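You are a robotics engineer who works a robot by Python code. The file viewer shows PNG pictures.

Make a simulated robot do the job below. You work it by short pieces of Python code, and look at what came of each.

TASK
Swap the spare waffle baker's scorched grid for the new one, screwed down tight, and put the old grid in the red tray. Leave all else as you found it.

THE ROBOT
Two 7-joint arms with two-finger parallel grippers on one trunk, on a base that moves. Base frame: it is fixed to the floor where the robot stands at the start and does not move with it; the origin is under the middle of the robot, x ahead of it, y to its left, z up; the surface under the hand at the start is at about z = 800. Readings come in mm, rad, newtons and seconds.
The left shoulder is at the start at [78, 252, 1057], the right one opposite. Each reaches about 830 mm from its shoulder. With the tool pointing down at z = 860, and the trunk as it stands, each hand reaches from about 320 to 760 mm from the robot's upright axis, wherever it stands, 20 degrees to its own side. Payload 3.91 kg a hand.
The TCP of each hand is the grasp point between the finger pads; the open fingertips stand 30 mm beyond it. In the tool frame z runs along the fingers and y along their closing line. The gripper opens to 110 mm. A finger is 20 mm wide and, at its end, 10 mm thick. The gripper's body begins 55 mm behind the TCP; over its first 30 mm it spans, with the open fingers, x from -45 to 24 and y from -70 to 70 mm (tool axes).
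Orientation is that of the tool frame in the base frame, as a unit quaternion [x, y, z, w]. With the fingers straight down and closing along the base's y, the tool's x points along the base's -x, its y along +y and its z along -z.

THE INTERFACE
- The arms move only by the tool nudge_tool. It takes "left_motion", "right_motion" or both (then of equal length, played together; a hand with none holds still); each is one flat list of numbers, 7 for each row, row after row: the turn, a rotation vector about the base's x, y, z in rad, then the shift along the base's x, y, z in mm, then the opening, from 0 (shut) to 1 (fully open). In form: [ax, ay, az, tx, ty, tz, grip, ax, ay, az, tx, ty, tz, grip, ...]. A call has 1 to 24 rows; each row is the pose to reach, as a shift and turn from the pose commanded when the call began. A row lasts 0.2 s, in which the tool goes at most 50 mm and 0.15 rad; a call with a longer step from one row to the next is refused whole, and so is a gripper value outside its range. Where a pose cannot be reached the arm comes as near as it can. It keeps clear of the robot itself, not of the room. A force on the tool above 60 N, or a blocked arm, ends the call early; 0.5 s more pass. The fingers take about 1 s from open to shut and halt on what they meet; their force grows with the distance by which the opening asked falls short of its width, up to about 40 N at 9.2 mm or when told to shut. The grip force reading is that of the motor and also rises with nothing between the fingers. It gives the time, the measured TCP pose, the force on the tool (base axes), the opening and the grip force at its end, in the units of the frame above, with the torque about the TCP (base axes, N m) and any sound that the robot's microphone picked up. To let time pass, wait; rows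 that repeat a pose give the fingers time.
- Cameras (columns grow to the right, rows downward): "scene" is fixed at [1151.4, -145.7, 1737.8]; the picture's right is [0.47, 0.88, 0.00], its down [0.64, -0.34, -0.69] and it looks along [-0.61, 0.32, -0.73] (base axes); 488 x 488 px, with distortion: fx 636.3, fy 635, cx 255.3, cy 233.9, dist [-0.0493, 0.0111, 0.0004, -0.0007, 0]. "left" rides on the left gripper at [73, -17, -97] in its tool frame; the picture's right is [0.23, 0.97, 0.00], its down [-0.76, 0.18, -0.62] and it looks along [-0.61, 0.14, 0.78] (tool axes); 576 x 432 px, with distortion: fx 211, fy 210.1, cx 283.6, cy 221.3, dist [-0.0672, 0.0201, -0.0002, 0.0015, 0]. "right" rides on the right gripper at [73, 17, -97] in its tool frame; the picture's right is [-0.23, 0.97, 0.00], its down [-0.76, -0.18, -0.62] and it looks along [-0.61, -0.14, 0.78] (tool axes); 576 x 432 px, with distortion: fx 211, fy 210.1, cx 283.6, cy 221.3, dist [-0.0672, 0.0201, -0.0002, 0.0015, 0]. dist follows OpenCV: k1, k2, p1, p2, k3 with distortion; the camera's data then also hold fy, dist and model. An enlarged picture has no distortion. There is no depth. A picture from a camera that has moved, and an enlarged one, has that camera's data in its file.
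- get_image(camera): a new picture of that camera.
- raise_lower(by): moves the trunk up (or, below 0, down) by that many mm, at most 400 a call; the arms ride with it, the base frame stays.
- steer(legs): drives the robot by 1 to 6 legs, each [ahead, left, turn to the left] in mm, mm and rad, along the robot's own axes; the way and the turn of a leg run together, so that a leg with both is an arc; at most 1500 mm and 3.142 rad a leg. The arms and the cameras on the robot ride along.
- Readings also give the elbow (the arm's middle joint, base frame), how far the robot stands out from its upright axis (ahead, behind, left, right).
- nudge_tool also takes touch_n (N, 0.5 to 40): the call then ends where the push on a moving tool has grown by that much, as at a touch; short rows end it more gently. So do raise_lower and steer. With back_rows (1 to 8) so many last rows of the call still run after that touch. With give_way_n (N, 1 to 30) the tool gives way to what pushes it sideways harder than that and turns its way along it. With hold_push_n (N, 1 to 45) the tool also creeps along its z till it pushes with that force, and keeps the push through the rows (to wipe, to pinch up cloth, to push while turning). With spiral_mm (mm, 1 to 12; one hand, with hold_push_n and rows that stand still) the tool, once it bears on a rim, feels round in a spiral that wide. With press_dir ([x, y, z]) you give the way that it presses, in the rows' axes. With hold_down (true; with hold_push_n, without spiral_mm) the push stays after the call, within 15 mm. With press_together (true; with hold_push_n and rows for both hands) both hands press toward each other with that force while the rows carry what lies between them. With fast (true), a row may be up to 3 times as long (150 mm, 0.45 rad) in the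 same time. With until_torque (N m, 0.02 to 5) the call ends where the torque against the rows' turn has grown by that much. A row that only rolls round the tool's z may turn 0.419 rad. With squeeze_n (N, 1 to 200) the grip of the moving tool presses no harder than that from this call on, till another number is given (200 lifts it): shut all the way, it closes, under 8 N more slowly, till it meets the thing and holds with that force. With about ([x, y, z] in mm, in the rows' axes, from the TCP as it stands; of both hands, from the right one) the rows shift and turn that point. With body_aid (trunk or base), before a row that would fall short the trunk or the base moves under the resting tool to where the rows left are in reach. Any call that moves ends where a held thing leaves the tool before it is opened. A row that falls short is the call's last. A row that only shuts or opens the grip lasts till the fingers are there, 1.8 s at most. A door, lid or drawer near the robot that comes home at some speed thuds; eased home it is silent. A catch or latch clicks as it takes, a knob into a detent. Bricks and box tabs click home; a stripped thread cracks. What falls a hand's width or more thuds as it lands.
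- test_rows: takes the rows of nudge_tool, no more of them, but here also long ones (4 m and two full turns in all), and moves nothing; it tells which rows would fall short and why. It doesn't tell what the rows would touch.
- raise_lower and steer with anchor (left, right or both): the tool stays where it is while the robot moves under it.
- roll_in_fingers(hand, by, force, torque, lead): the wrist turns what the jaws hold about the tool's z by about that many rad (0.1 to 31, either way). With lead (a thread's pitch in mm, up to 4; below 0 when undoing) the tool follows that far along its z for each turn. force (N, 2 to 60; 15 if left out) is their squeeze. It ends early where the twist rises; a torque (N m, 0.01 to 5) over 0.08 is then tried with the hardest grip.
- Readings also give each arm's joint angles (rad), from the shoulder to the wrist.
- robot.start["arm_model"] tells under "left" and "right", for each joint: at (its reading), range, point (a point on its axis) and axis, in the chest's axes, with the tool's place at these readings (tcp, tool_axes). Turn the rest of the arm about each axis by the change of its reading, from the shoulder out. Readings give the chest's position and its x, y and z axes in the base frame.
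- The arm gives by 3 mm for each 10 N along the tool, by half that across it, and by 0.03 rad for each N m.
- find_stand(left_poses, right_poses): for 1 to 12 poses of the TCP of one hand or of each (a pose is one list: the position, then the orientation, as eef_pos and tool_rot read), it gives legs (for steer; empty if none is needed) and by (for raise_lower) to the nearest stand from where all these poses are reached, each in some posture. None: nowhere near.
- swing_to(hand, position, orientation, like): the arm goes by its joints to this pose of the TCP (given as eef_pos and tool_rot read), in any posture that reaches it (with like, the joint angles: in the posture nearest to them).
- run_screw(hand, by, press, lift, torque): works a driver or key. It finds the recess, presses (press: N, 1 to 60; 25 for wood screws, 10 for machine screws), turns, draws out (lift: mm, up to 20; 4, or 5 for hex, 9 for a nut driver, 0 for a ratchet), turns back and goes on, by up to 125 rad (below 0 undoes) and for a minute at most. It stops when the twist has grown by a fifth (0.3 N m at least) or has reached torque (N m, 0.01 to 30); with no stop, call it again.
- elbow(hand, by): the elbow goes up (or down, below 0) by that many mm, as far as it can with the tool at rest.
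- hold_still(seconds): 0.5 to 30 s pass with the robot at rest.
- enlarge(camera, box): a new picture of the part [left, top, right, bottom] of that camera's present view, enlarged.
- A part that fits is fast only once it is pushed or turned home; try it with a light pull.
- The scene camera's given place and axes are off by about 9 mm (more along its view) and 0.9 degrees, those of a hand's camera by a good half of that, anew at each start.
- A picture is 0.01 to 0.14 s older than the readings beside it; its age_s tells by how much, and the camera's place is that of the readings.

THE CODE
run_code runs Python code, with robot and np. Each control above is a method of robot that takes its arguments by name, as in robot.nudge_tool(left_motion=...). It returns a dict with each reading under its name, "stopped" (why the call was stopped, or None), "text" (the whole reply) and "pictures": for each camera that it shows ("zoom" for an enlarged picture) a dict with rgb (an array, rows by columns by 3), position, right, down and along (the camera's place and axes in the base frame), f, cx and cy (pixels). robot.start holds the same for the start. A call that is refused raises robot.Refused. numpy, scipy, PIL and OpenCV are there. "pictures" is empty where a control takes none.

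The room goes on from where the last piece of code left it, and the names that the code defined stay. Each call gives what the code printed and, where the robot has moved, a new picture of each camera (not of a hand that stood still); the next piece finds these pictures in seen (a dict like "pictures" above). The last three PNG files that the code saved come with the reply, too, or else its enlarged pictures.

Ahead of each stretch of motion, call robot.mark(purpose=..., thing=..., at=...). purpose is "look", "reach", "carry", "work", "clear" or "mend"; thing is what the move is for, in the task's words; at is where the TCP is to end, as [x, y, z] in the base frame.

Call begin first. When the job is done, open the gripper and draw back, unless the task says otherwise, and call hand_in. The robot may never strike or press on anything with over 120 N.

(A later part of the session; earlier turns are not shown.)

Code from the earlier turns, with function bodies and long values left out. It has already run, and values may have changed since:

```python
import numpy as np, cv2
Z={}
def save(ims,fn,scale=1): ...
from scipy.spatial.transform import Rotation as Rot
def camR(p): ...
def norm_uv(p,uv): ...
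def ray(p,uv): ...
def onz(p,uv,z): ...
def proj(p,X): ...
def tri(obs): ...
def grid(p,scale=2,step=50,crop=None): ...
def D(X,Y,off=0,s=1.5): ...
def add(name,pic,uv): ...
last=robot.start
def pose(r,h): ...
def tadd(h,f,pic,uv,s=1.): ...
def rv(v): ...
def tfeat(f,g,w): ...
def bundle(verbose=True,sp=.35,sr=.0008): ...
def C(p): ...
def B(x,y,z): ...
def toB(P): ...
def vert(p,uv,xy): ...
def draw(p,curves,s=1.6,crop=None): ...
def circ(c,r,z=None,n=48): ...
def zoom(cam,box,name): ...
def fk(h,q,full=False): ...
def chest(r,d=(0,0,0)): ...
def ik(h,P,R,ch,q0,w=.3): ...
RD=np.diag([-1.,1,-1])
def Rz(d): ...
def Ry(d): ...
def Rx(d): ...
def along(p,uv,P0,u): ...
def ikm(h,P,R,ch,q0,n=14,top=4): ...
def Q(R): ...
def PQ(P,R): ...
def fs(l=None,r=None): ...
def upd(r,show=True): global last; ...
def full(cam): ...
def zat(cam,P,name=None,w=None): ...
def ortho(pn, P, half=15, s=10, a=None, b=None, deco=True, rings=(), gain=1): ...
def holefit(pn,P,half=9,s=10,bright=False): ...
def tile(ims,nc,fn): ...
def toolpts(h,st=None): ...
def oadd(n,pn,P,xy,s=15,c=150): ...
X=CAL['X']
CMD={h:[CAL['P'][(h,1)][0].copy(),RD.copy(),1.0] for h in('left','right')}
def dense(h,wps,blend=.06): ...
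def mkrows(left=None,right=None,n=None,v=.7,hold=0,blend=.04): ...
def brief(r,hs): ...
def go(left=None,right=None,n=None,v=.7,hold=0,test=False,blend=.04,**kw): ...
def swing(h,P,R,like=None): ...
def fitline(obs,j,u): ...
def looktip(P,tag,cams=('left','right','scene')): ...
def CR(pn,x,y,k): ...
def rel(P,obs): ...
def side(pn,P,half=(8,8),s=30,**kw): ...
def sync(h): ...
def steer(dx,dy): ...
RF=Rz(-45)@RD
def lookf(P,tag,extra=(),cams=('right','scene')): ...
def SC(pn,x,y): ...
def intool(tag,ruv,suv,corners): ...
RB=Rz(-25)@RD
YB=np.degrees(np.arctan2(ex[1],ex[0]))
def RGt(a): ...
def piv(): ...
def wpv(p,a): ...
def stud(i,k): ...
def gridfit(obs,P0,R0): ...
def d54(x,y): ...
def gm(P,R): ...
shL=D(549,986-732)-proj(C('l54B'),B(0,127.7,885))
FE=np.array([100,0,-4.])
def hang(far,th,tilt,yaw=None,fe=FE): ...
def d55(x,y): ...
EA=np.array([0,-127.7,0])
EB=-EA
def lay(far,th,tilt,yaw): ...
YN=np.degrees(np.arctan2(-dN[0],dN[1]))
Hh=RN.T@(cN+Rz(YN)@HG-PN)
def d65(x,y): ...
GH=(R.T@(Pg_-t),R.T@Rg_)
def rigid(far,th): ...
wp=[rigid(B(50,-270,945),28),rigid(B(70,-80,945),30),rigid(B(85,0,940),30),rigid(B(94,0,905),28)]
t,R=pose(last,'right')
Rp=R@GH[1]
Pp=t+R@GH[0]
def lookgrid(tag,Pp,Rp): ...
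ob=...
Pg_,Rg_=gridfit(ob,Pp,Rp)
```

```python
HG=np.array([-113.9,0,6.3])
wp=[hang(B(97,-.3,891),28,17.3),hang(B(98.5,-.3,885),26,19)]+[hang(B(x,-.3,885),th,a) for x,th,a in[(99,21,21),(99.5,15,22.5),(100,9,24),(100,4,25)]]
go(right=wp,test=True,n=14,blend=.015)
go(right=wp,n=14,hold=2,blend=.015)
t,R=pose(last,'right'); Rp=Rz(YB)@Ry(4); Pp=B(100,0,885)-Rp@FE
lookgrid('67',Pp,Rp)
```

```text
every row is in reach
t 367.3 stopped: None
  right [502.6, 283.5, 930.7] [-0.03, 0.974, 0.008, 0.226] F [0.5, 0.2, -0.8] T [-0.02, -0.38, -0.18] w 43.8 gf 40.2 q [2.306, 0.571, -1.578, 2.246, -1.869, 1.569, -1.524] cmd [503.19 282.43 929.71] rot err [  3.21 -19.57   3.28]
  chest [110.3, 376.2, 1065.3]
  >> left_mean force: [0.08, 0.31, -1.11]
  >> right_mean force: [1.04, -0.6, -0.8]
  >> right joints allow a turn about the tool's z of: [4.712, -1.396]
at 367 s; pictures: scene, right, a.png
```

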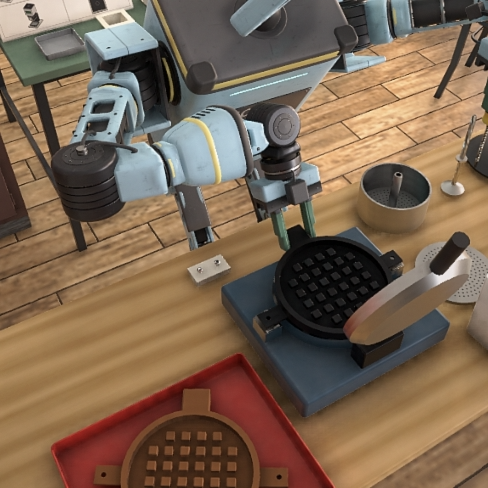

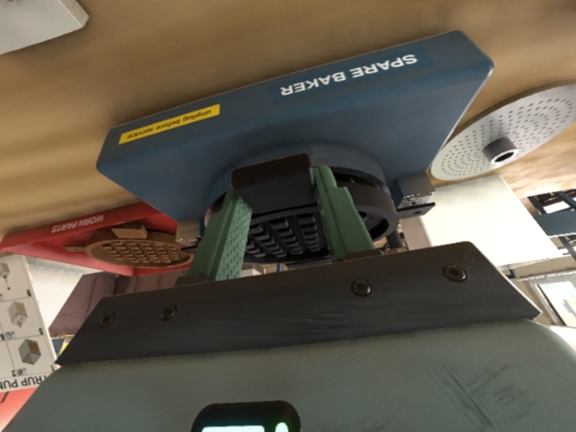

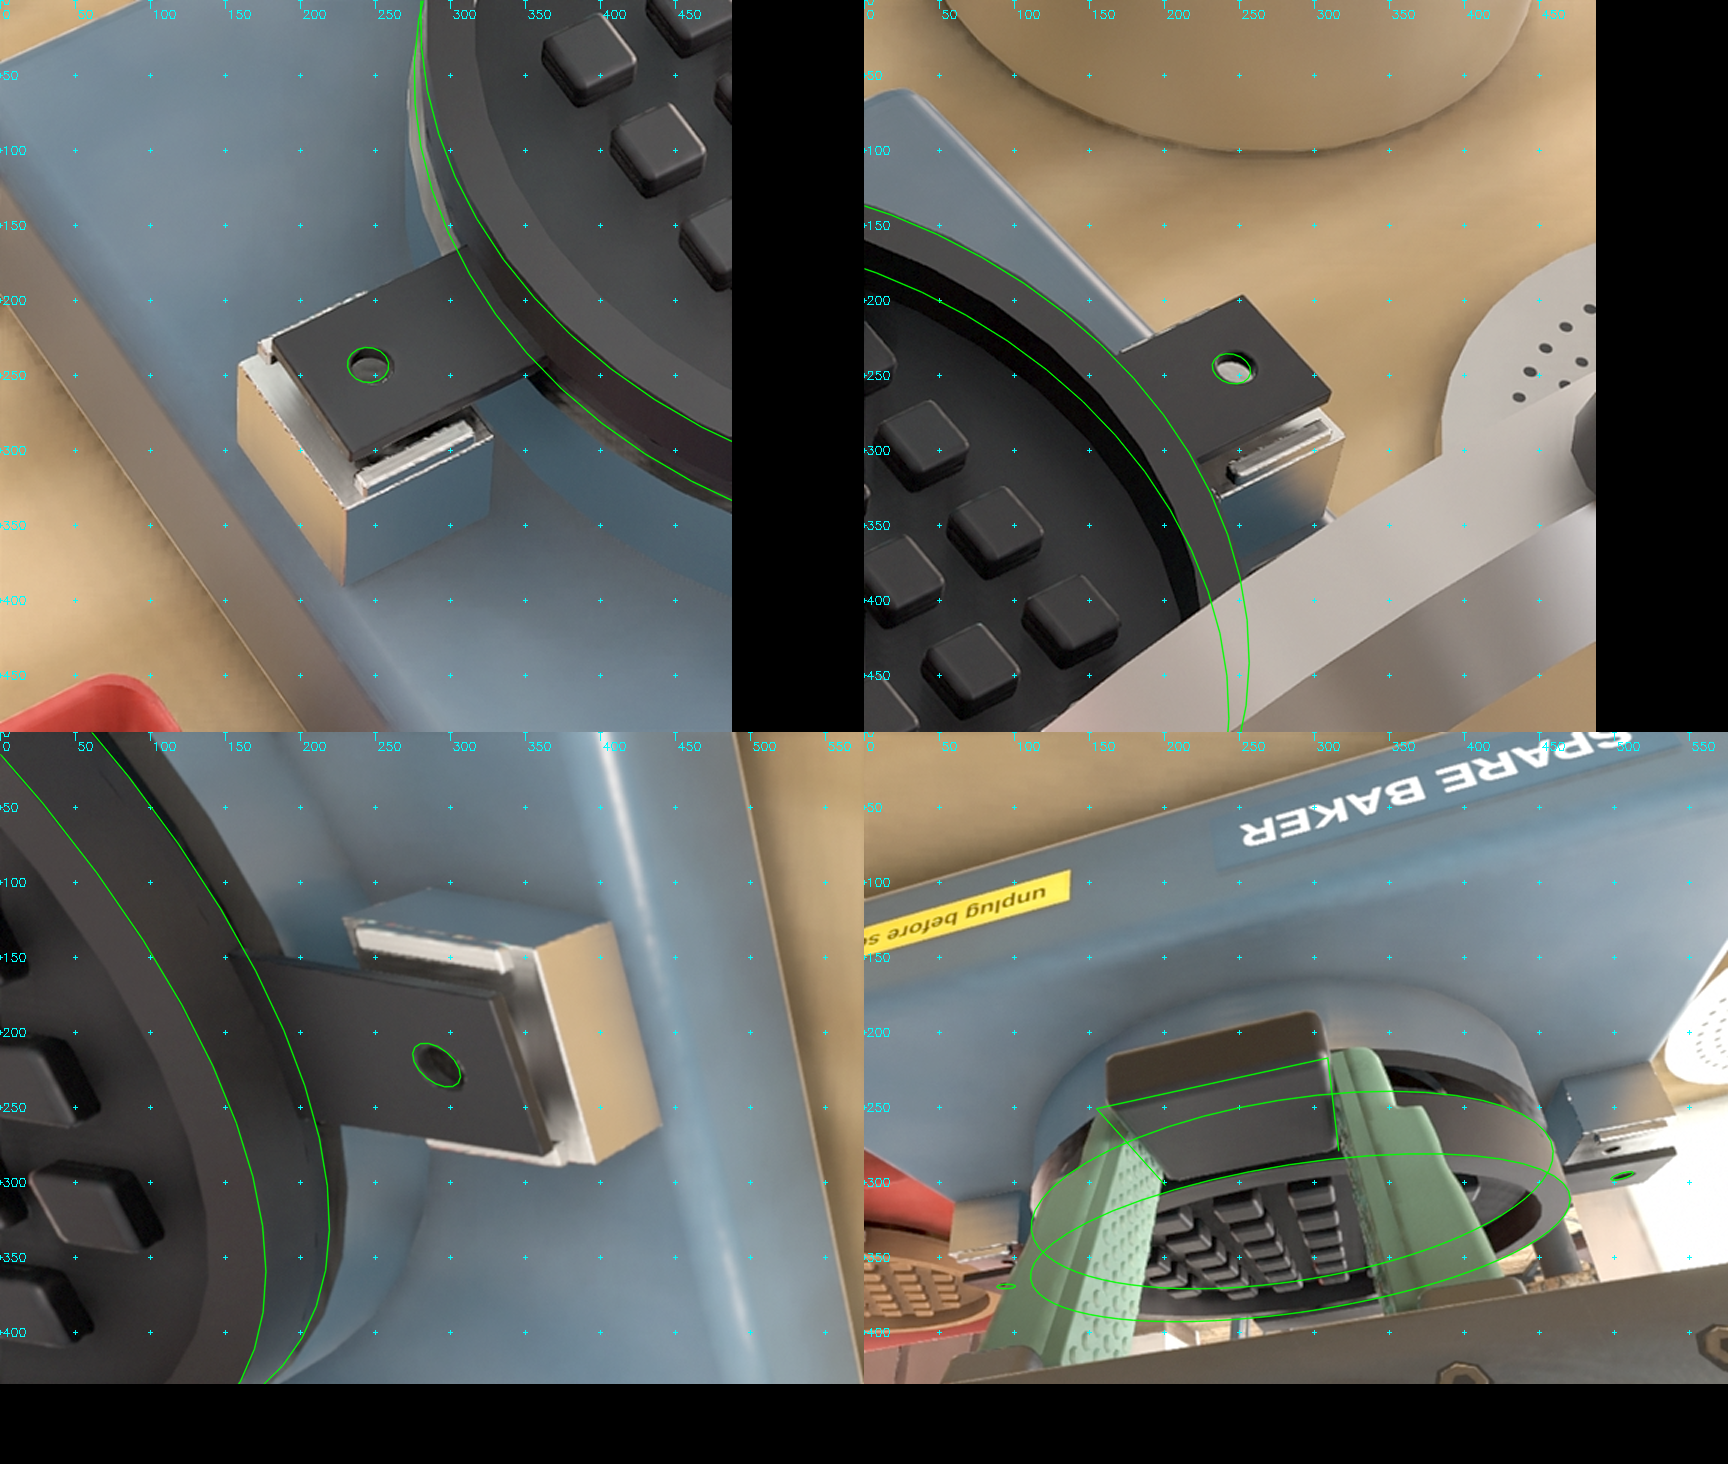

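```python
go(right=[hang(B(99.7,-.8,885),2,24.5),hang(B(99.7,-.8,885),-.3,24)],n=6,hold=2,touch_n=10)
Rp=Rz(YB); Pp=B(0,0,889)
lookgrid('68',Pp,Rp)
```

```text
t 369.1 stopped: None
  right [501.3, 282.3, 915.8] [-0.03, 0.975, 0.008, 0.218] F [-1.8, -0.2, 2.4] T [-0.09, -0.29, 0.04] w 43.8 gf 39.5 q [2.278, 0.576, -1.595, 2.246, -1.89, 1.555, -1.527] cmd [501.97 281.86 913.77] rot err [  3.79 -20.95   3.3 ]
  chest [110.0, 376.4, 1065.3]
  >> left_mean force: [0.23, 0.05, -0.54]
  >> right_mean force: [-1.0, -0.16, 2.43]
  >> right joints allow a turn about the tool's z of: [4.712, -1.571]
at 369 s; pictures: scene, right, a.png
```

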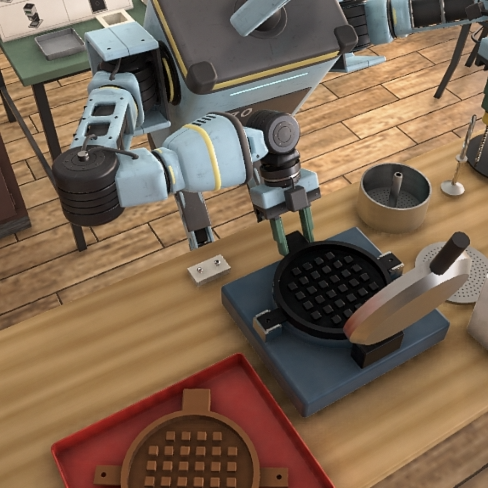

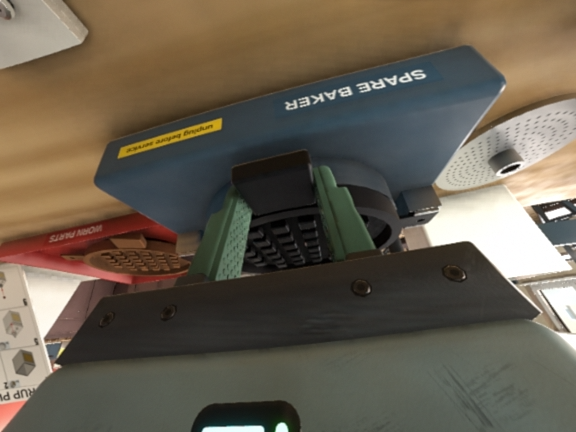

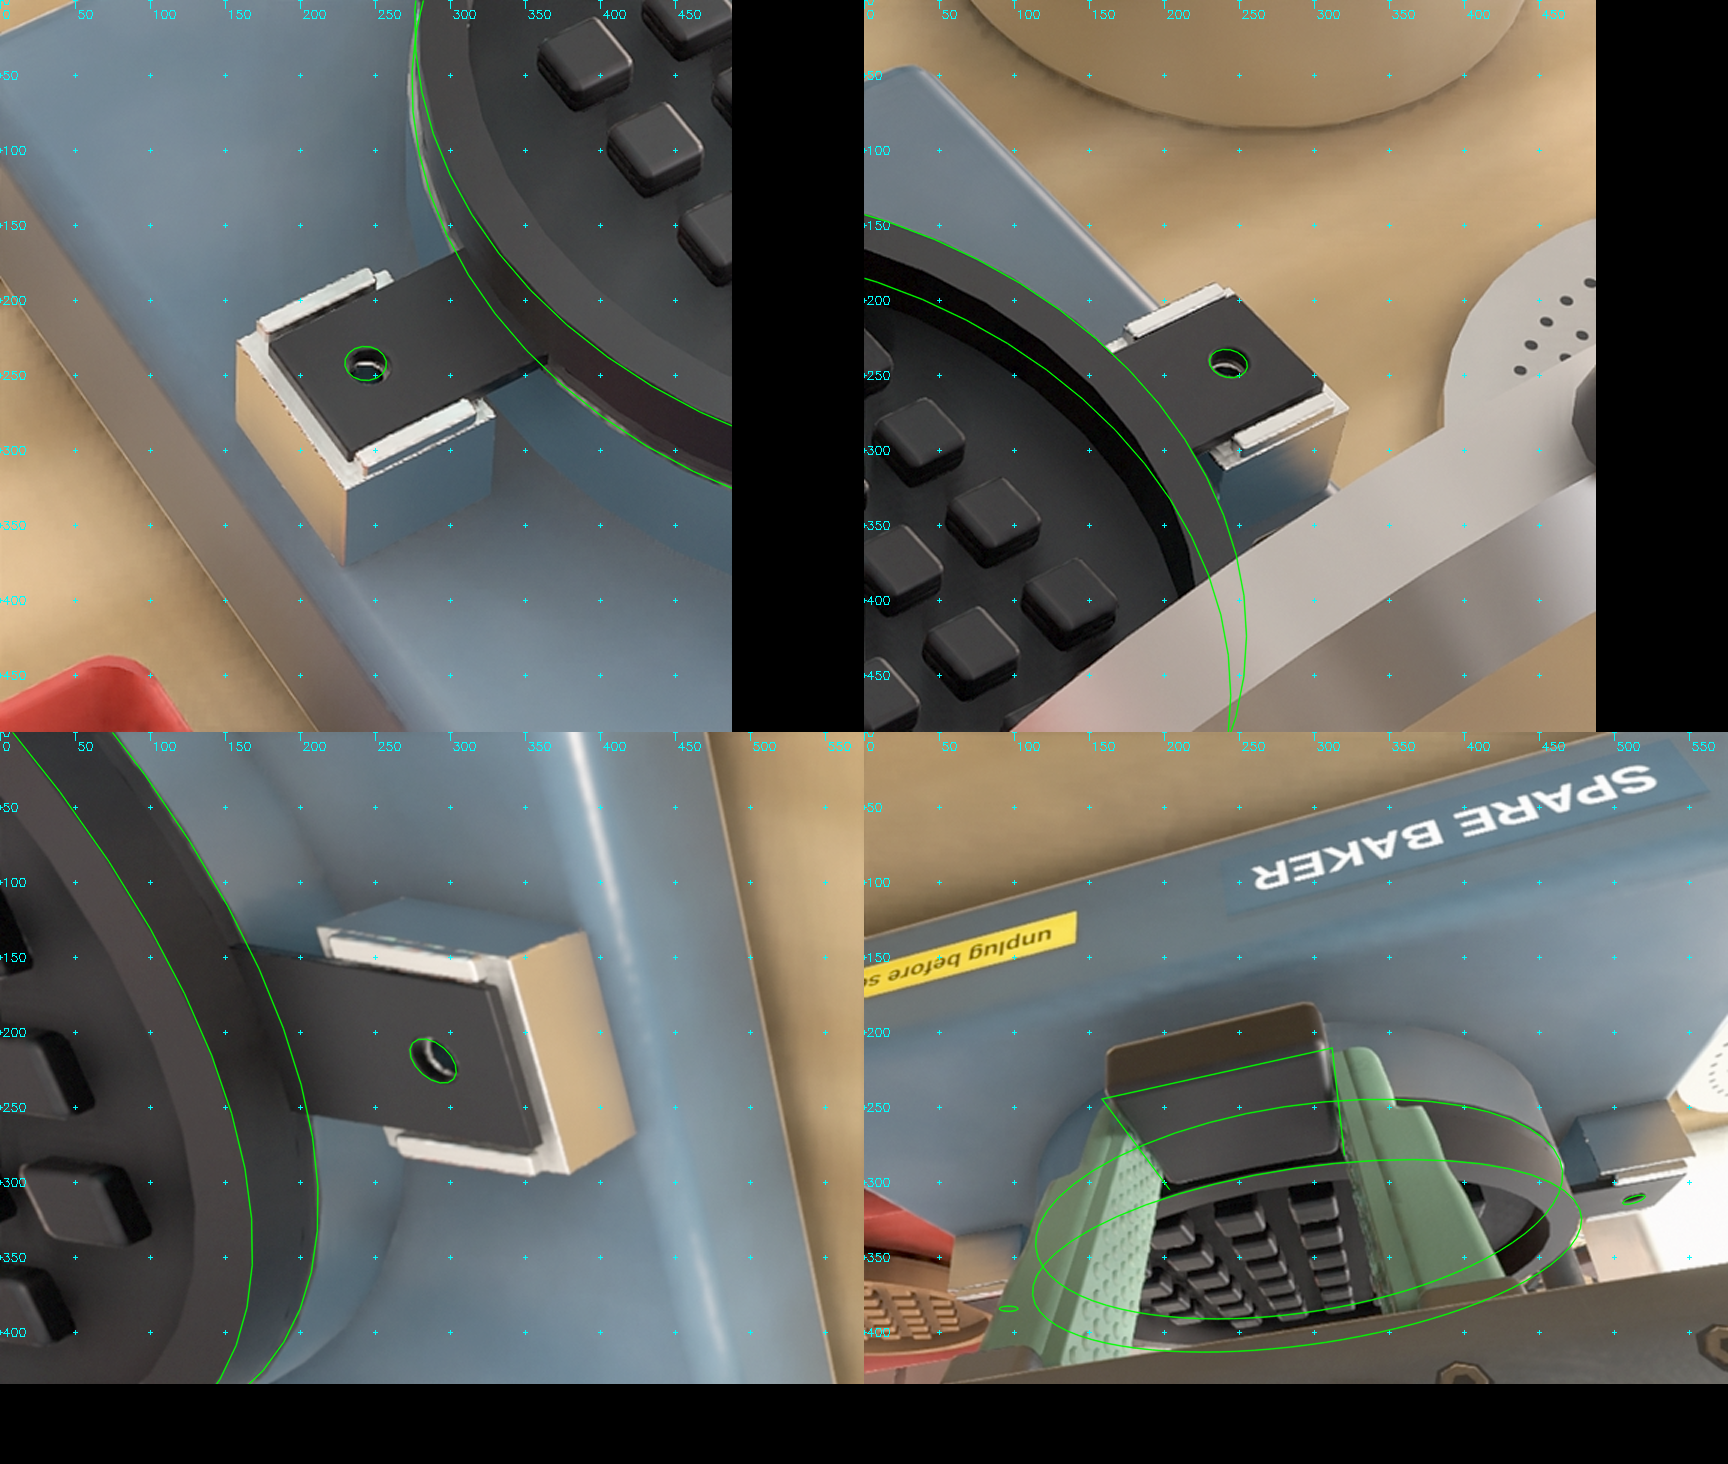

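```python
robot.mark(purpose='clear',thing='new grid',at=(CMD['right'][0]+[-20,0,35]).tolist())
go(right=[(None,None,.55)],n=1)
P2=X['h2']+[0,-.5,32.6]
robot.mark(purpose='reach',thing='left screw',at=P2.tolist())
c0=CMD['right'][0].copy()
go(right=[(c0+[-22,-1,36],),(c0+[-55,-30,38],),(P2+[0,0,55],RB,.18),(P2+[0,0,11],)],hold=1,blend=.03)
lookf(X['h2']+[0,0,7.4],'70h')
p1=zat('scene',B(0,-127.7,889));p2=zat('scene',B(0,127.7,889));p3=zat('left',B(0,127.7,889))
tile([ortho(p,P,10,20,rings=(3.75,),gain=1.6) for p,P in[(p1,B(0,-127.7,889)),(p2,B(0,127.7,889)),(p3,B(0,127.7,889))]],3,'b.png')
```

```text
t 371.2 stopped: None
  right [500.4, 281.6, 914.5] [-0.031, 0.977, 0.009, 0.21] F [0.4, 0.5, -0.2] T [-0.01, 0.01, 0.01] w 60.7 gf 0.1 q [2.274, 0.578, -1.59, 2.243, -1.873, 1.555, -1.534] cmd [501.97 281.86 913.77] rot err [ 4.85 -4.42  5.66]
  chest [110.3, 376.3, 1065.3]
  >> left_mean force: [0.07, 0.02, -0.9]
  >> right_mean force: [-0.17, -0.1, -0.54]
  >> right joints allow a turn about the tool's z of: [4.712, -1.571]
t 374.0 stopped: None
  right [422.5, 165.8, 855.7] [0.215, 0.977, 0.001, 0.0] F [-0.4, -0.1, 0.7] T [0.0, -0.04, 0.01] w 19.3 gf 0.0 q [2.126, 0.963, -1.585, 2.37, -1.595, 1.557, -1.302] cmd [422.04 165.78 857.48] rot err [ 1.95 -0.43  3.11]
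  chest [110.3, 376.3, 1065.1]
  >> right joints allow a turn about the tool's z of: [4.189, -1.571]
in tool [ 0.6   0.17 34.42]
at 374 s; pictures: scene, right, a.png, b.png
```

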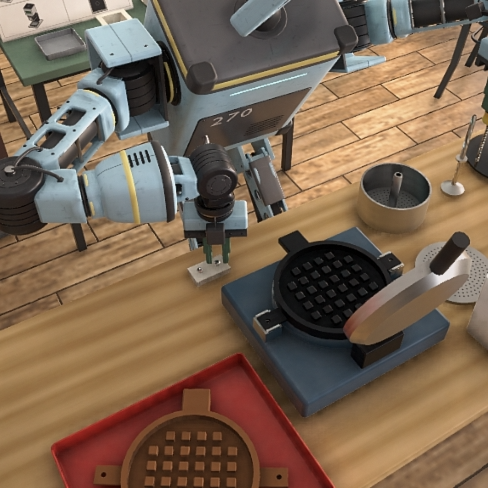

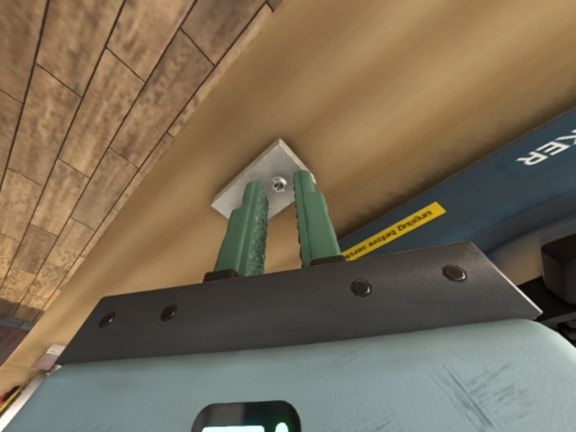

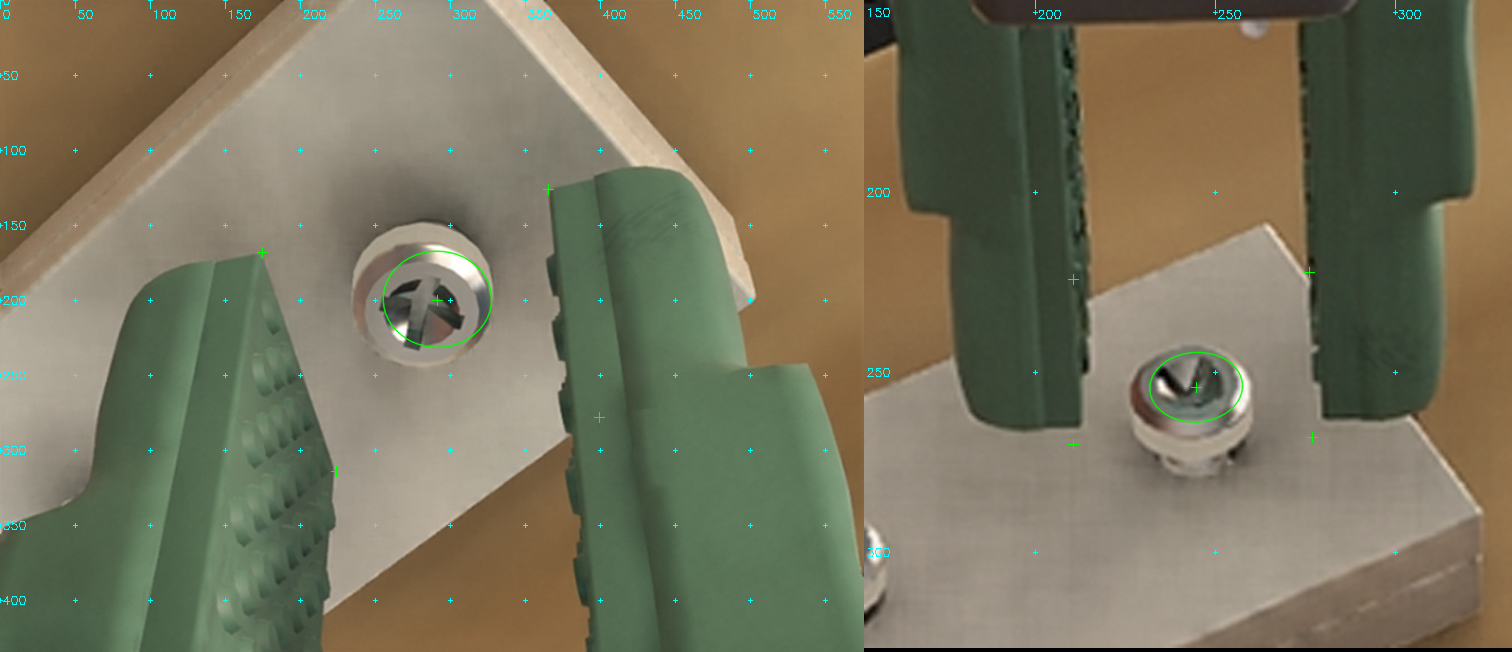

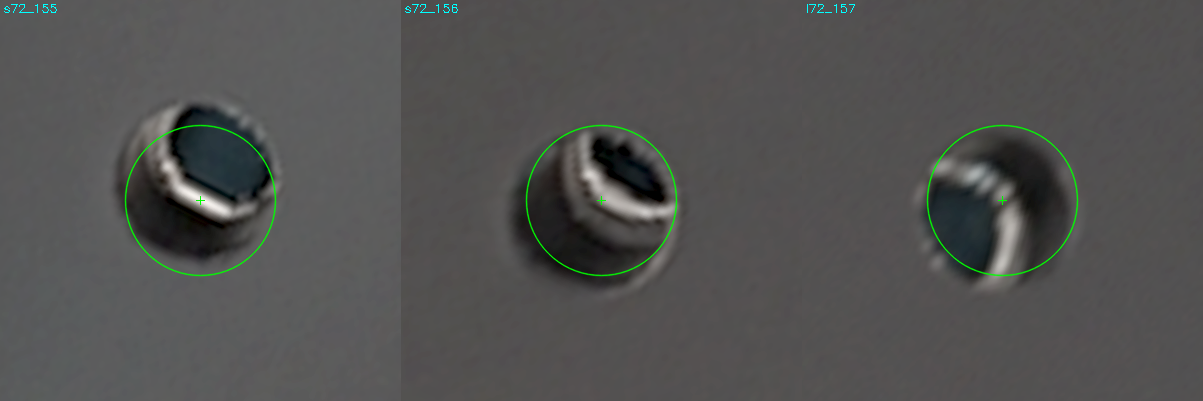

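```python
d=intool('70h',(421,313),(1190,383),[((-1,-1),(1080,427)),((-1,1),(1322,419))])
assert np.linalg.norm(d[:2])<2.5
go(right=[(CMD['right'][0]+d+[0,0,25.6],)],n=3,hold=1)
go(right=[(None,None,0)],n=1,squeeze_n=18)
assert 8<last['right_grip_width']<11
HB=B(0,127.7,889); HA=B(0,-127.7,889)
robot.mark(purpose='carry',thing='left screw',at=(HB+[0,0,35]).tolist())
c0=CMD['right'][0].copy()
go(right=[(c0+[0,0,12],)],n=2)
go(right=[(c0+[0,0,45],),(c0+[25,40,125],),(HB+[0,0,90],RF),(HB+[0,0,45],)],hold=1,blend=.03)
t,R=pose(last,'right'); lookf(HB,'74B',extra=[[t+R[:,2]*25.6],[t+R[:,2]*38.6]])
```

```text
tool [-0.51 -1.24 34.94] base offset [ -0.04  -1.27 -34.94] [0.12, 0.12]
t 374.9 stopped: None
  right [423.0, 164.8, 846.2] [0.215, 0.977, 0.001, 0.001] F [0.2, 0.4, -0.2] T [0.01, -0.02, 0.02] w 19.3 gf 0.1 q [2.105, 0.969, -1.597, 2.368, -1.625, 1.545, -1.307] cmd [422.   164.51 848.14] rot err [ 1.52 -2.38  3.11]
  chest [110.3, 376.3, 1065.1]
  >> right joints allow a turn about the tool's z of: [4.189, -1.571]
t 375.9 stopped: None
  right [422.8, 164.3, 846.2] [0.215, 0.977, 0.001, 0.001] F [-0.6, 0.6, 0.0] T [-0.03, -0.04, -0.01] w 9.8 gf 21.4 q [2.105, 0.97, -1.595, 2.37, -1.625, 1.545, -1.307] cmd [422.   164.51 848.14] rot err [ 1.52 -2.38  3.11]
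  chest [110.3, 376.3, 1065.1]
  >> left_mean force: [0.08, 0.17, -1.01]
  >> right_mean force: [0.08, -0.02, 0.15]
  >> right joints allow a turn about the tool's z of: [4.189, -1.571]
t 376.7 stopped: None
  right [421.1, 165.7, 858.2] [0.215, 0.977, 0.001, 0.0] F [-0.1, -0.2, -0.1] T [0.0, -0.03, 0.0] w 9.8 gf 21.2 q [2.147, 0.969, -1.6, 2.374, -1.587, 1.548, -1.304] cmd [422.   164.51 860.14] rot err [ 1.95 -0.43  3.11]
  chest [110.1, 376.3, 1066.0]
  >> right joints allow a turn about the tool's z of: [4.189, -1.571]
t 380.1 stopped: None
  right [613.6, 416.7, 931.1] [0.382, 0.924, 0.001, 0.002] F [-0.3, 0.9, 0.1] T [0.03, -0.01, 0.0] w 9.8 gf 21.6 q [2.285, 0.012, -1.574, 1.155, -1.443, 1.623, -1.213] cmd [612.62 417.09 934.  ] rot err [ 0.32 -4.46  1.36]
  chest [112.2, 377.2, 1064.4]
  >> right joints allow a turn about the tool's z of: [4.363, -1.745]
in tool [ 1.09 -0.56 42.1 ]
at 380 s; pictures: scene, right, a.png
```

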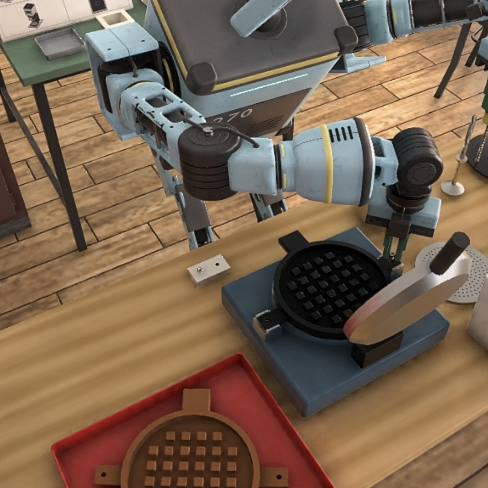

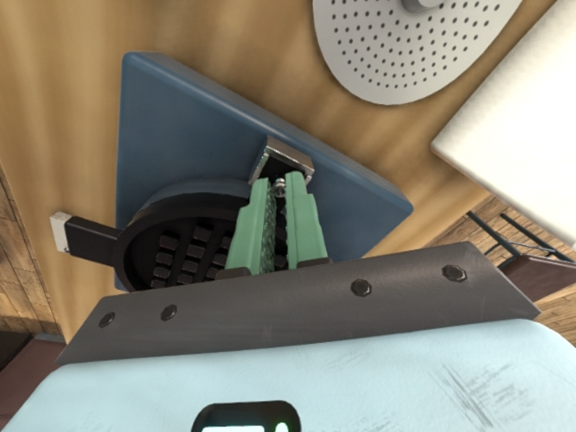

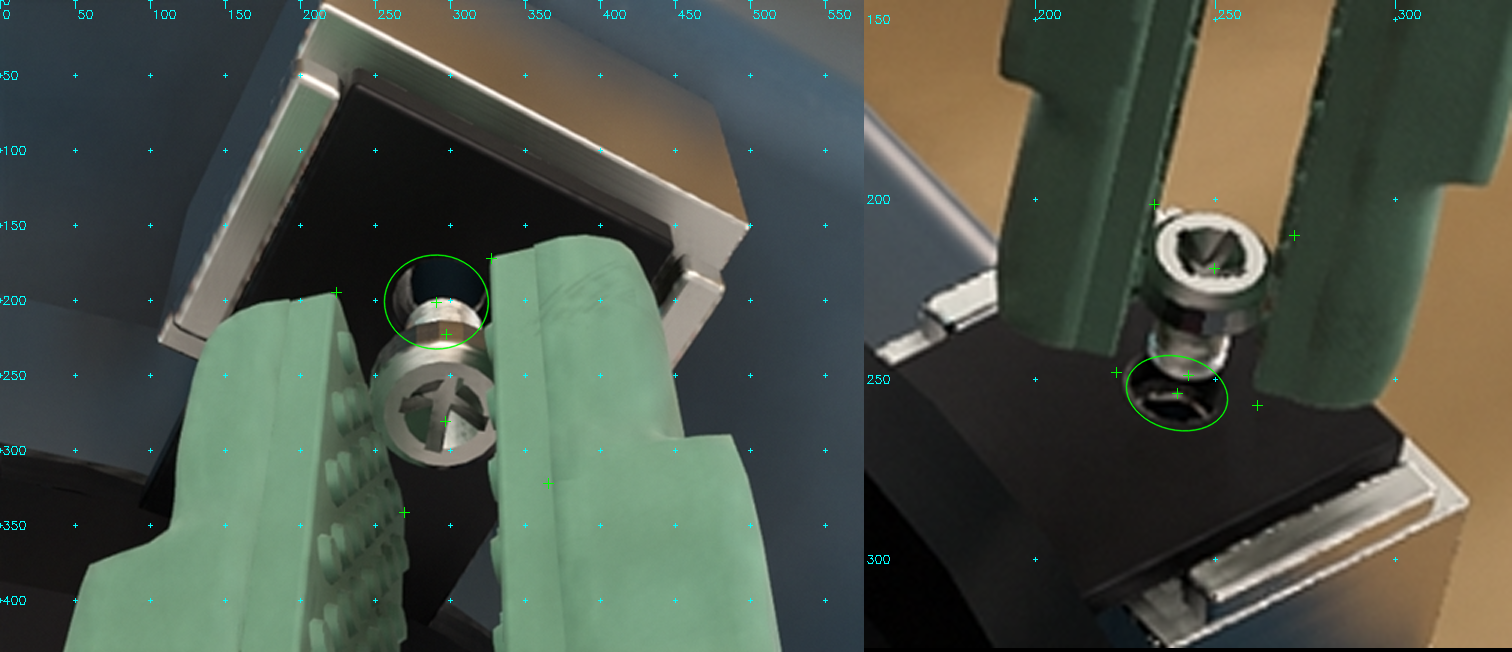

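```python
cn=[((-1,-1),(1114,355)),((-1,1),(1252,388))]
dh=intool('74B',(444,413),(1211,252),cn); dt=intool('74B',(445,326),(1188,360),cn); do=intool('74B',(439,303),(1173,392),cn); e=do-dt; print(e)
assert np.linalg.norm(e[:2])<2
c0=CMD['right'][0].copy(); e[0]+=.2
go(right=[(c0+[e[0],e[1],-2],),(c0+e+[0,0,-5.5],)],n=6,hold=2,touch_n=5)
t,R=pose(last,'right'); lookf(HB+[0,0,8.7],'75B')
```

```text
tool [ 0.4   0.03 26.09] base offset [ -0.15   0.32 -26.09] [0.04, 0.04]
tool [ 0.43  0.17 39.15] base offset [ -0.     0.44 -39.15] [0.14, 0.14]
tool [ 0.39 -0.36 43.24] base offset [ -0.34   0.03 -43.24] [0.12, 0.12]
[-0.34 -0.4  -4.1 ]
t 381.9 stopped: None
  right [613.6, 417.0, 924.0] [0.383, 0.924, 0.003, 0.001] F [0.3, 1.3, 2.0] T [0.06, -0.07, 0.01] w 9.8 gf 21.4 q [2.272, 0.017, -1.58, 1.162, -1.452, 1.609, -1.21] cmd [612.48 416.69 924.4 ] rot err [ 4.78 -4.14 -0.49]
  chest [112.1, 377.2, 1064.4]
  >> left_mean force: [-0.13, 0.14, -1.18]
  >> right_mean force: [1.18, 0.82, 2.53]
  >> right joints allow a turn about the tool's z of: [4.189, -1.745]
in tool [ 0.74 -0.79 26.3 ]
at 382 s; pictures: scene, right, a.png
```

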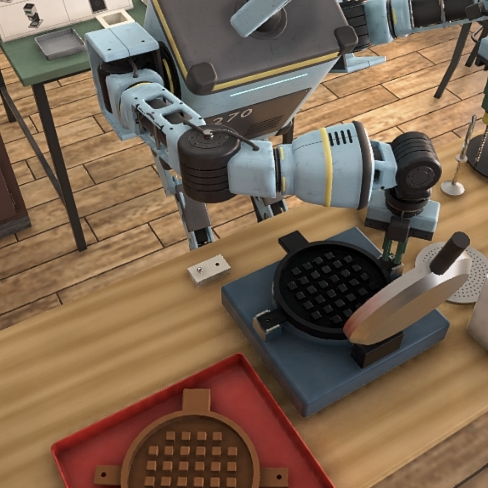

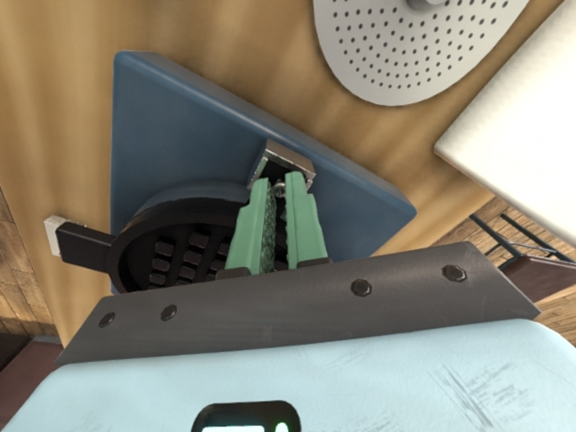

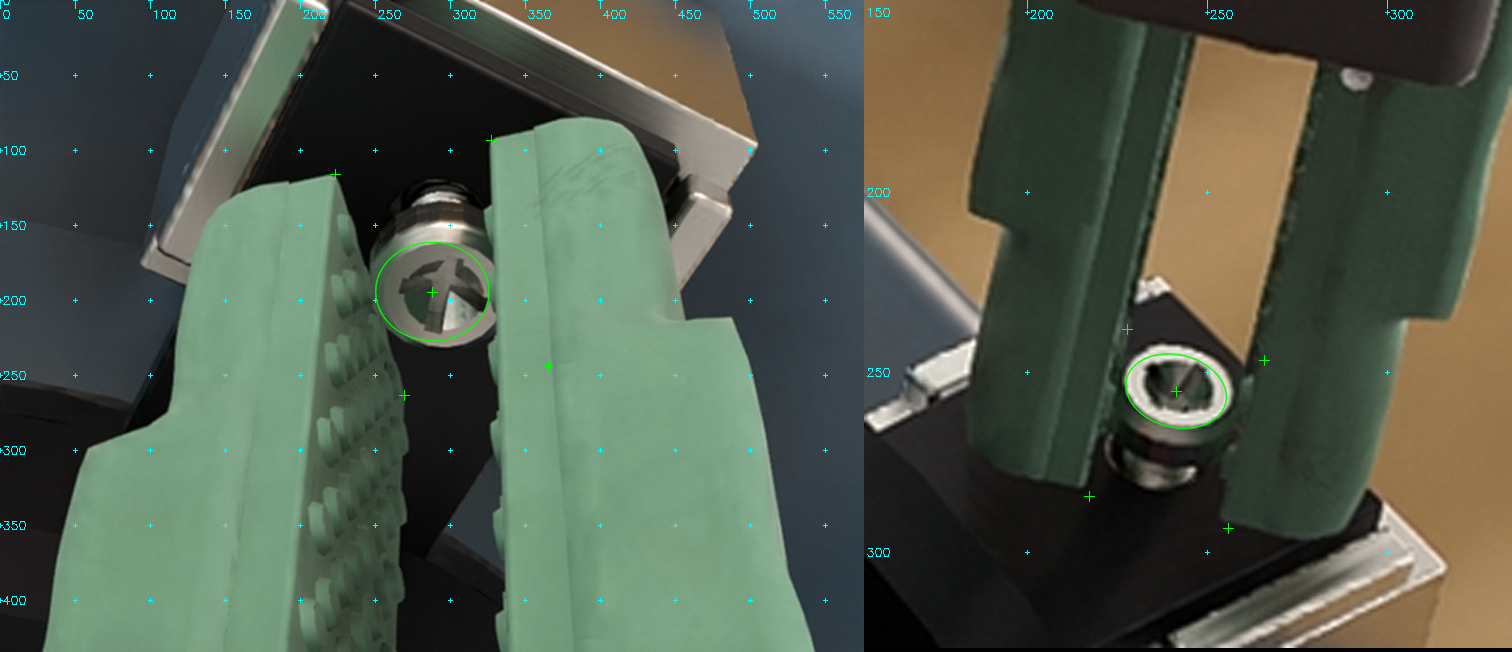

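```python
robot.mark(purpose='work',thing='left screw',at=(HB+[0,0,31]).tolist())
r=upd(robot.roll_in_fingers(hand='right',by=28.2,force=15,lead=1.0),False); brief(r,['right'])
lookf(X['sB'],'76B')
pl=zat('left',X['sB'],'l76B')
tile([side(p,X['sB'],(10,12),20) for p in('s11B','s76B','l76B')],3,'b.png')
```

```text
t 439.5 stopped: None
  right [612.8, 417.2, 919.6] [0.985, -0.172, 0.005, -0.003] F [-0.1, -0.5, -0.4] T [-0.02, -0.02, -0.01] w 17.9 gf 0.1 q [2.178, 0.014, -1.443, 1.171, -1.597, 1.695, 1.501] cmd [612.48 416.69 924.4 ] rot err [   15.97     2.38 -2701.91]
  chest [112.2, 377.1, 1064.4]
  >> left_mean force: [0.08, -0.26, -0.68]
  >> right_mean force: [0.2, -0.54, 0.36]
  >> fingers rolled: 25.726
  >> strokes: 10
in tool [-0.37  0.34 26.43]
at 440 s; pictures: scene, right, a.png, b.png
```

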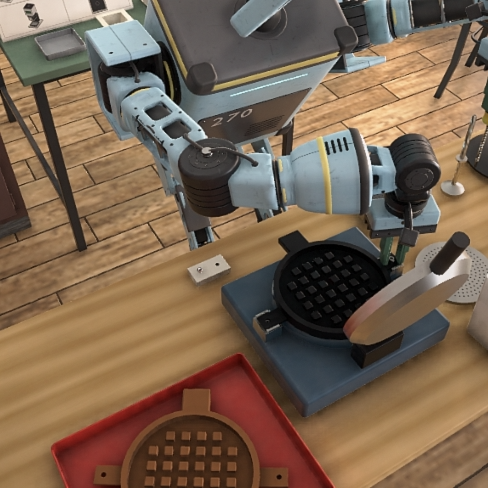

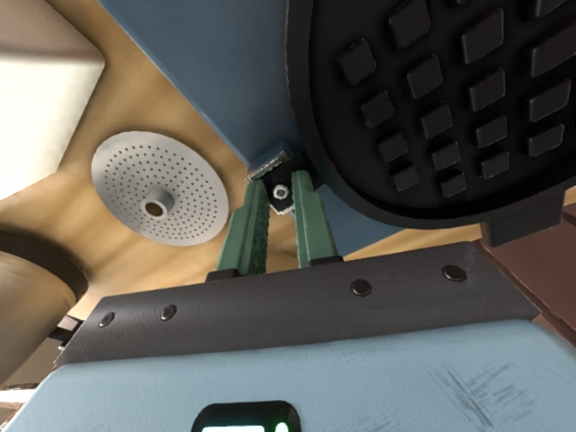

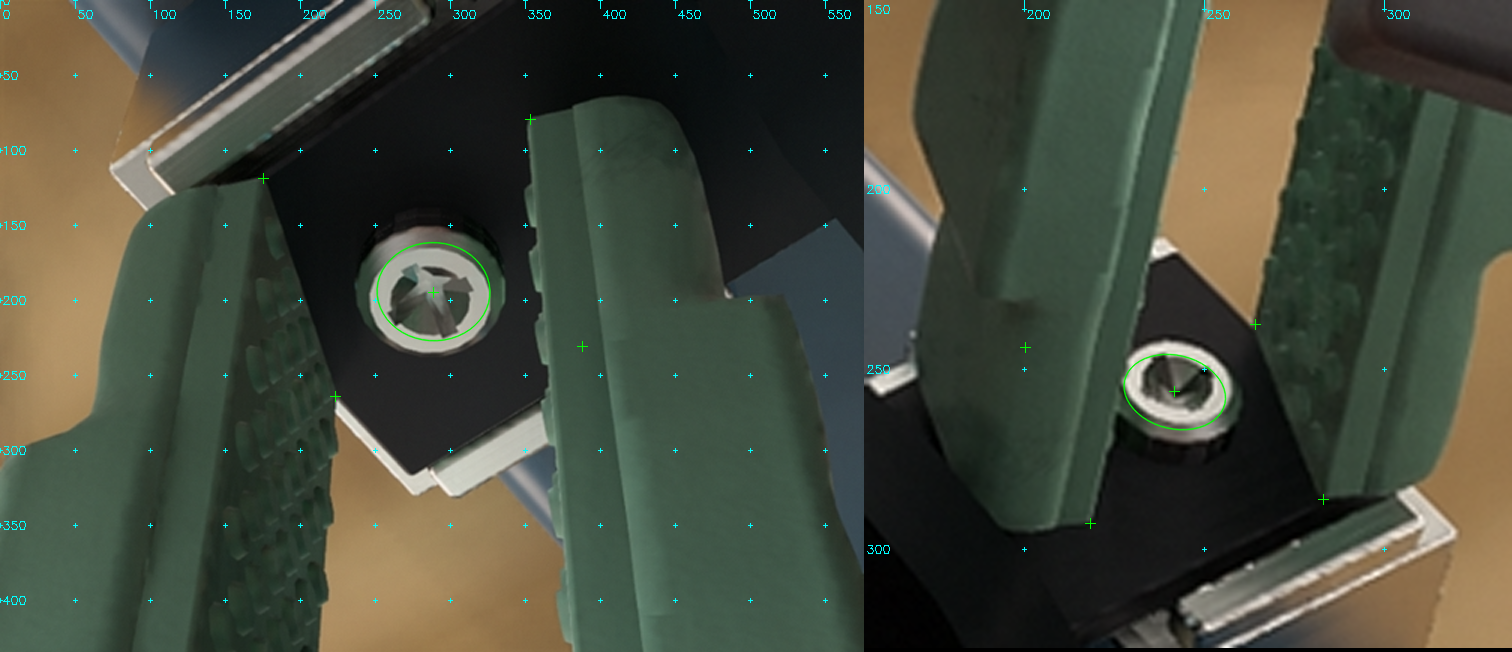

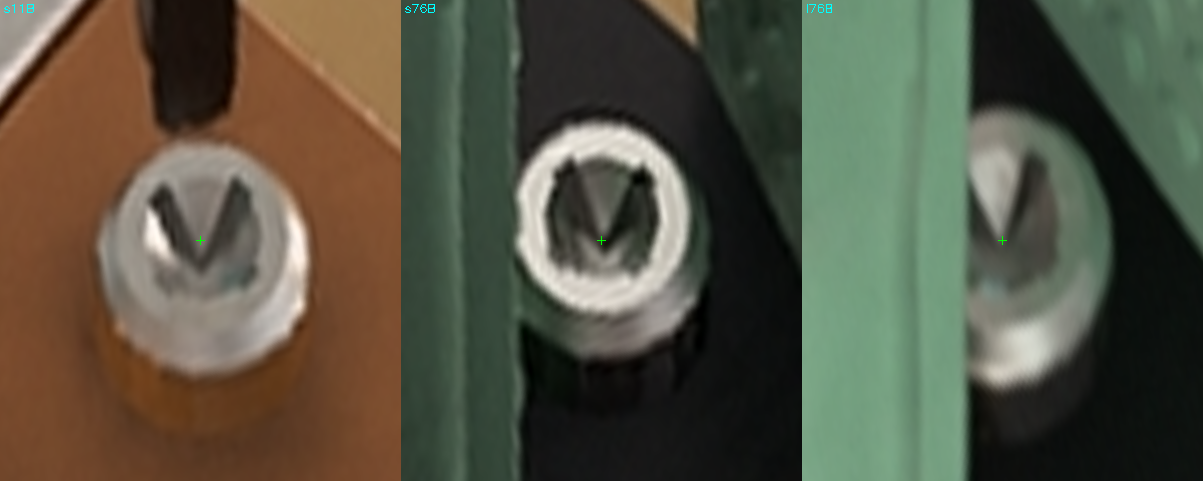

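```python
sync('right'); CMD['right'][2]=.165
P1=X['h1']+[0,-1,32.6]
robot.mark(purpose='reach',thing='right screw',at=P1.tolist())
c0=CMD['right'][0].copy()
wp=[(c0+[0,0,55],Rz(-180)@RD,.18),(P1+[25,40,125],Rz(-60)@RD),(P1+[0,0,45],Rz(-35)@RD),(P1+[0,0,11],RB)]
go(right=wp,n=24,blend=.03)
lookf(X['h1']+[0,0,7.4],'77h')
```

```text
t 444.8 stopped: None
  right [425.0, 129.5, 857.4] [0.217, 0.976, 0.0, -0.001] F [0.5, 0.2, -0.7] T [-0.02, -0.02, 0.0] w 20.6 gf 0.0 q [1.955, 1.084, -1.384, 2.368, -1.614, 1.648, -1.431] cmd [424.16 129.39 857.44] rot err [ 0.43  1.95 -1.22]
  chest [112.0, 377.0, 1064.9]
  >> right joints allow a turn about the tool's z of: [4.363, -1.571]
in tool [ 1.06  0.46 36.16]
at 445 s; pictures: scene, right, a.png
```

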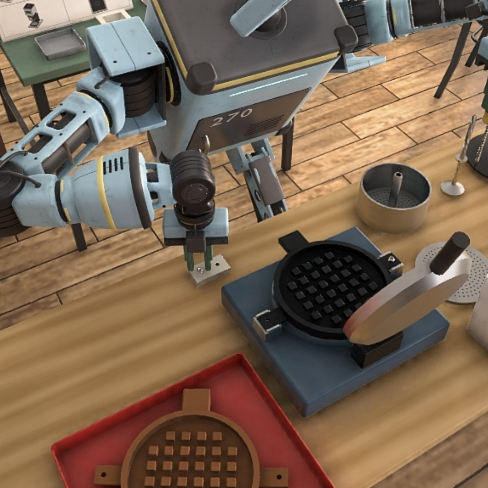

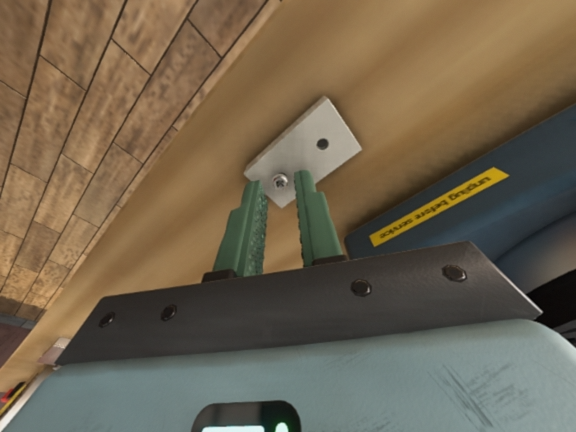

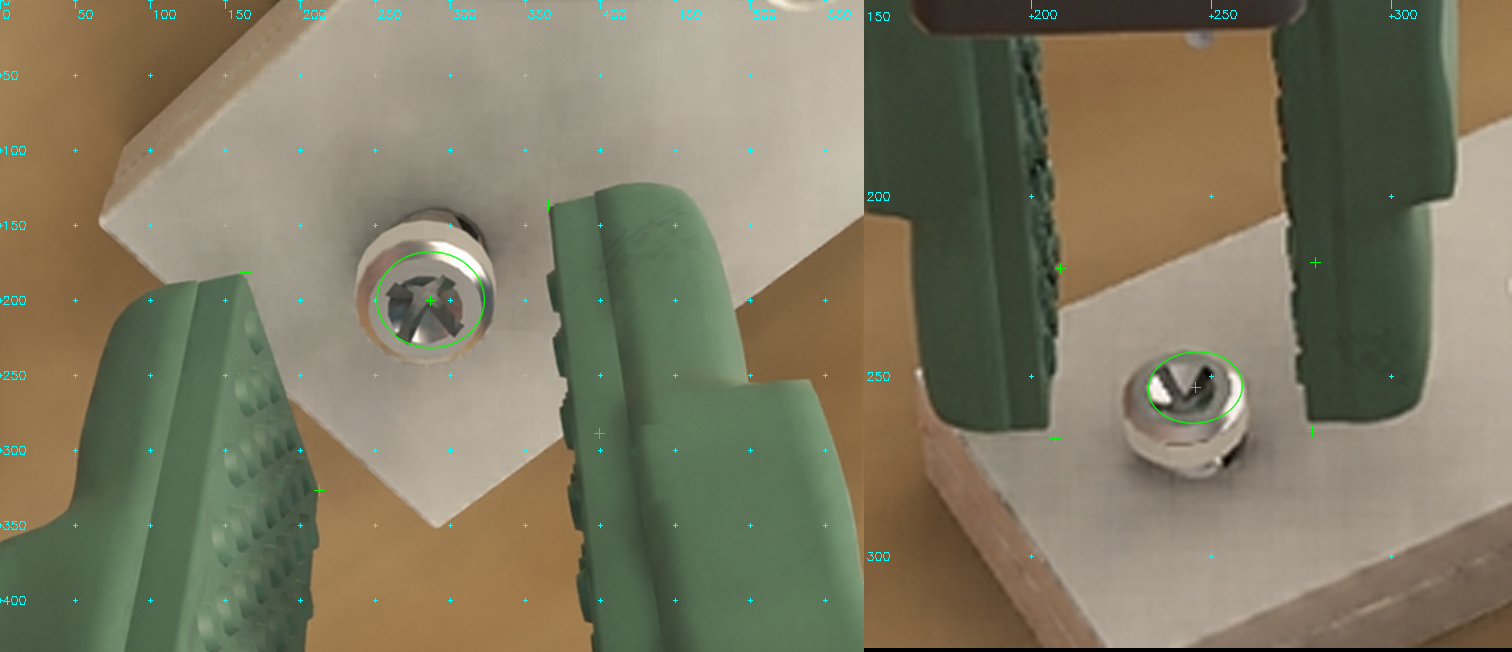

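```python
d=intool('77h',(425,309),(1184,388),[((-1,-1),(1049,429)),((-1,1),(1309,421))])
assert np.linalg.norm(d[:2])<2.5
go(right=[(CMD['right'][0]+d+[0,0,25.9],)],n=3,hold=1)
go(right=[(None,None,0)],n=1,squeeze_n=18)
assert 8<last['right_grip_width']<11
robot.mark(purpose='carry',thing='right screw',at=(HA+[0,0,35]).tolist())
c0=CMD['right'][0].copy()
go(right=[(c0+[0,0,12],)],n=2)
RA=Rz(-30)@RD
go(right=[(c0+[0,0,45],),(c0+[35,5,105],),(HA+[0,0,80],RA),(HA+[.4,0,45],)],hold=1,blend=.03)
t,R=pose(last,'right'); lookf(HA,'81A',extra=[[t+R[:,2]*25.9],[t+R[:,2]*39]])
```

```text
tool [ 0.23 -0.13 36.54] base offset [ -0.33  -0.01 -36.54] [0.02, 0.02]
t 445.8 stopped: None
  right [425.7, 127.3, 845.8] [0.217, 0.976, -0.001, -0.002] F [-0.1, -0.4, 0.6] T [-0.01, -0.01, 0.0] w 20.6 gf 0.1 q [1.927, 1.086, -1.398, 2.368, -1.648, 1.63, -1.436] cmd [423.83 129.38 846.79] rot err [-1.09  4.34 -1.22]
  chest [112.2, 377.1, 1064.8]
  >> right joints allow a turn about the tool's z of: [4.363, -1.571]
t 446.8 stopped: None
  right [425.5, 127.3, 846.2] [0.217, 0.976, -0.001, -0.002] F [-0.4, 0.0, -0.2] T [0.03, 0.01, 0.0] w 9.8 gf 19.5 q [1.929, 1.086, -1.396, 2.368, -1.646, 1.632, -1.436] cmd [423.83 129.38 846.79] rot err [-1.09  4.34 -1.22]
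  chest [112.1, 377.1, 1064.8]
  >> left_mean force: [-0.41, 0.04, -1.03]
  >> right_mean force: [0.08, -0.16, 0.19]
  >> right joints allow a turn about the tool's z of: [4.363, -1.571]
t 447.6 stopped: None
  right [423.6, 127.7, 858.7] [0.215, 0.977, 0.0, -0.003] F [-0.6, -0.3, -0.8] T [0.02, -0.01, 0.02] w 9.8 gf 19.5 q [1.95, 1.086, -1.375, 2.374, -1.611, 1.653, -1.429] cmd [423.83 129.38 858.79] rot err [1.3  5.86 3.11]
  chest [112.1, 377.1, 1064.8]
  >> right joints allow a turn about the tool's z of: [4.363, -1.571]
t 450.2 stopped: None
  right [628.0, 161.1, 934.2] [0.259, 0.966, -0.001, -0.001] F [-0.1, -0.4, -0.1] T [0.01, 0.03, -0.05] w 9.8 gf 19.4 q [2.162, 0.641, -1.405, 1.515, -1.562, 1.754, -1.742] cmd [628.02 162.13 934.  ] rot err [-1.41  2.45 -0.31]
  chest [110.2, 376.6, 1067.9]
  >> right joints allow a turn about the tool's z of: [4.712, -1.222]
in tool [ 0.78  0.81 45.2 ]
at 450 s; pictures: scene, right, a.png
```

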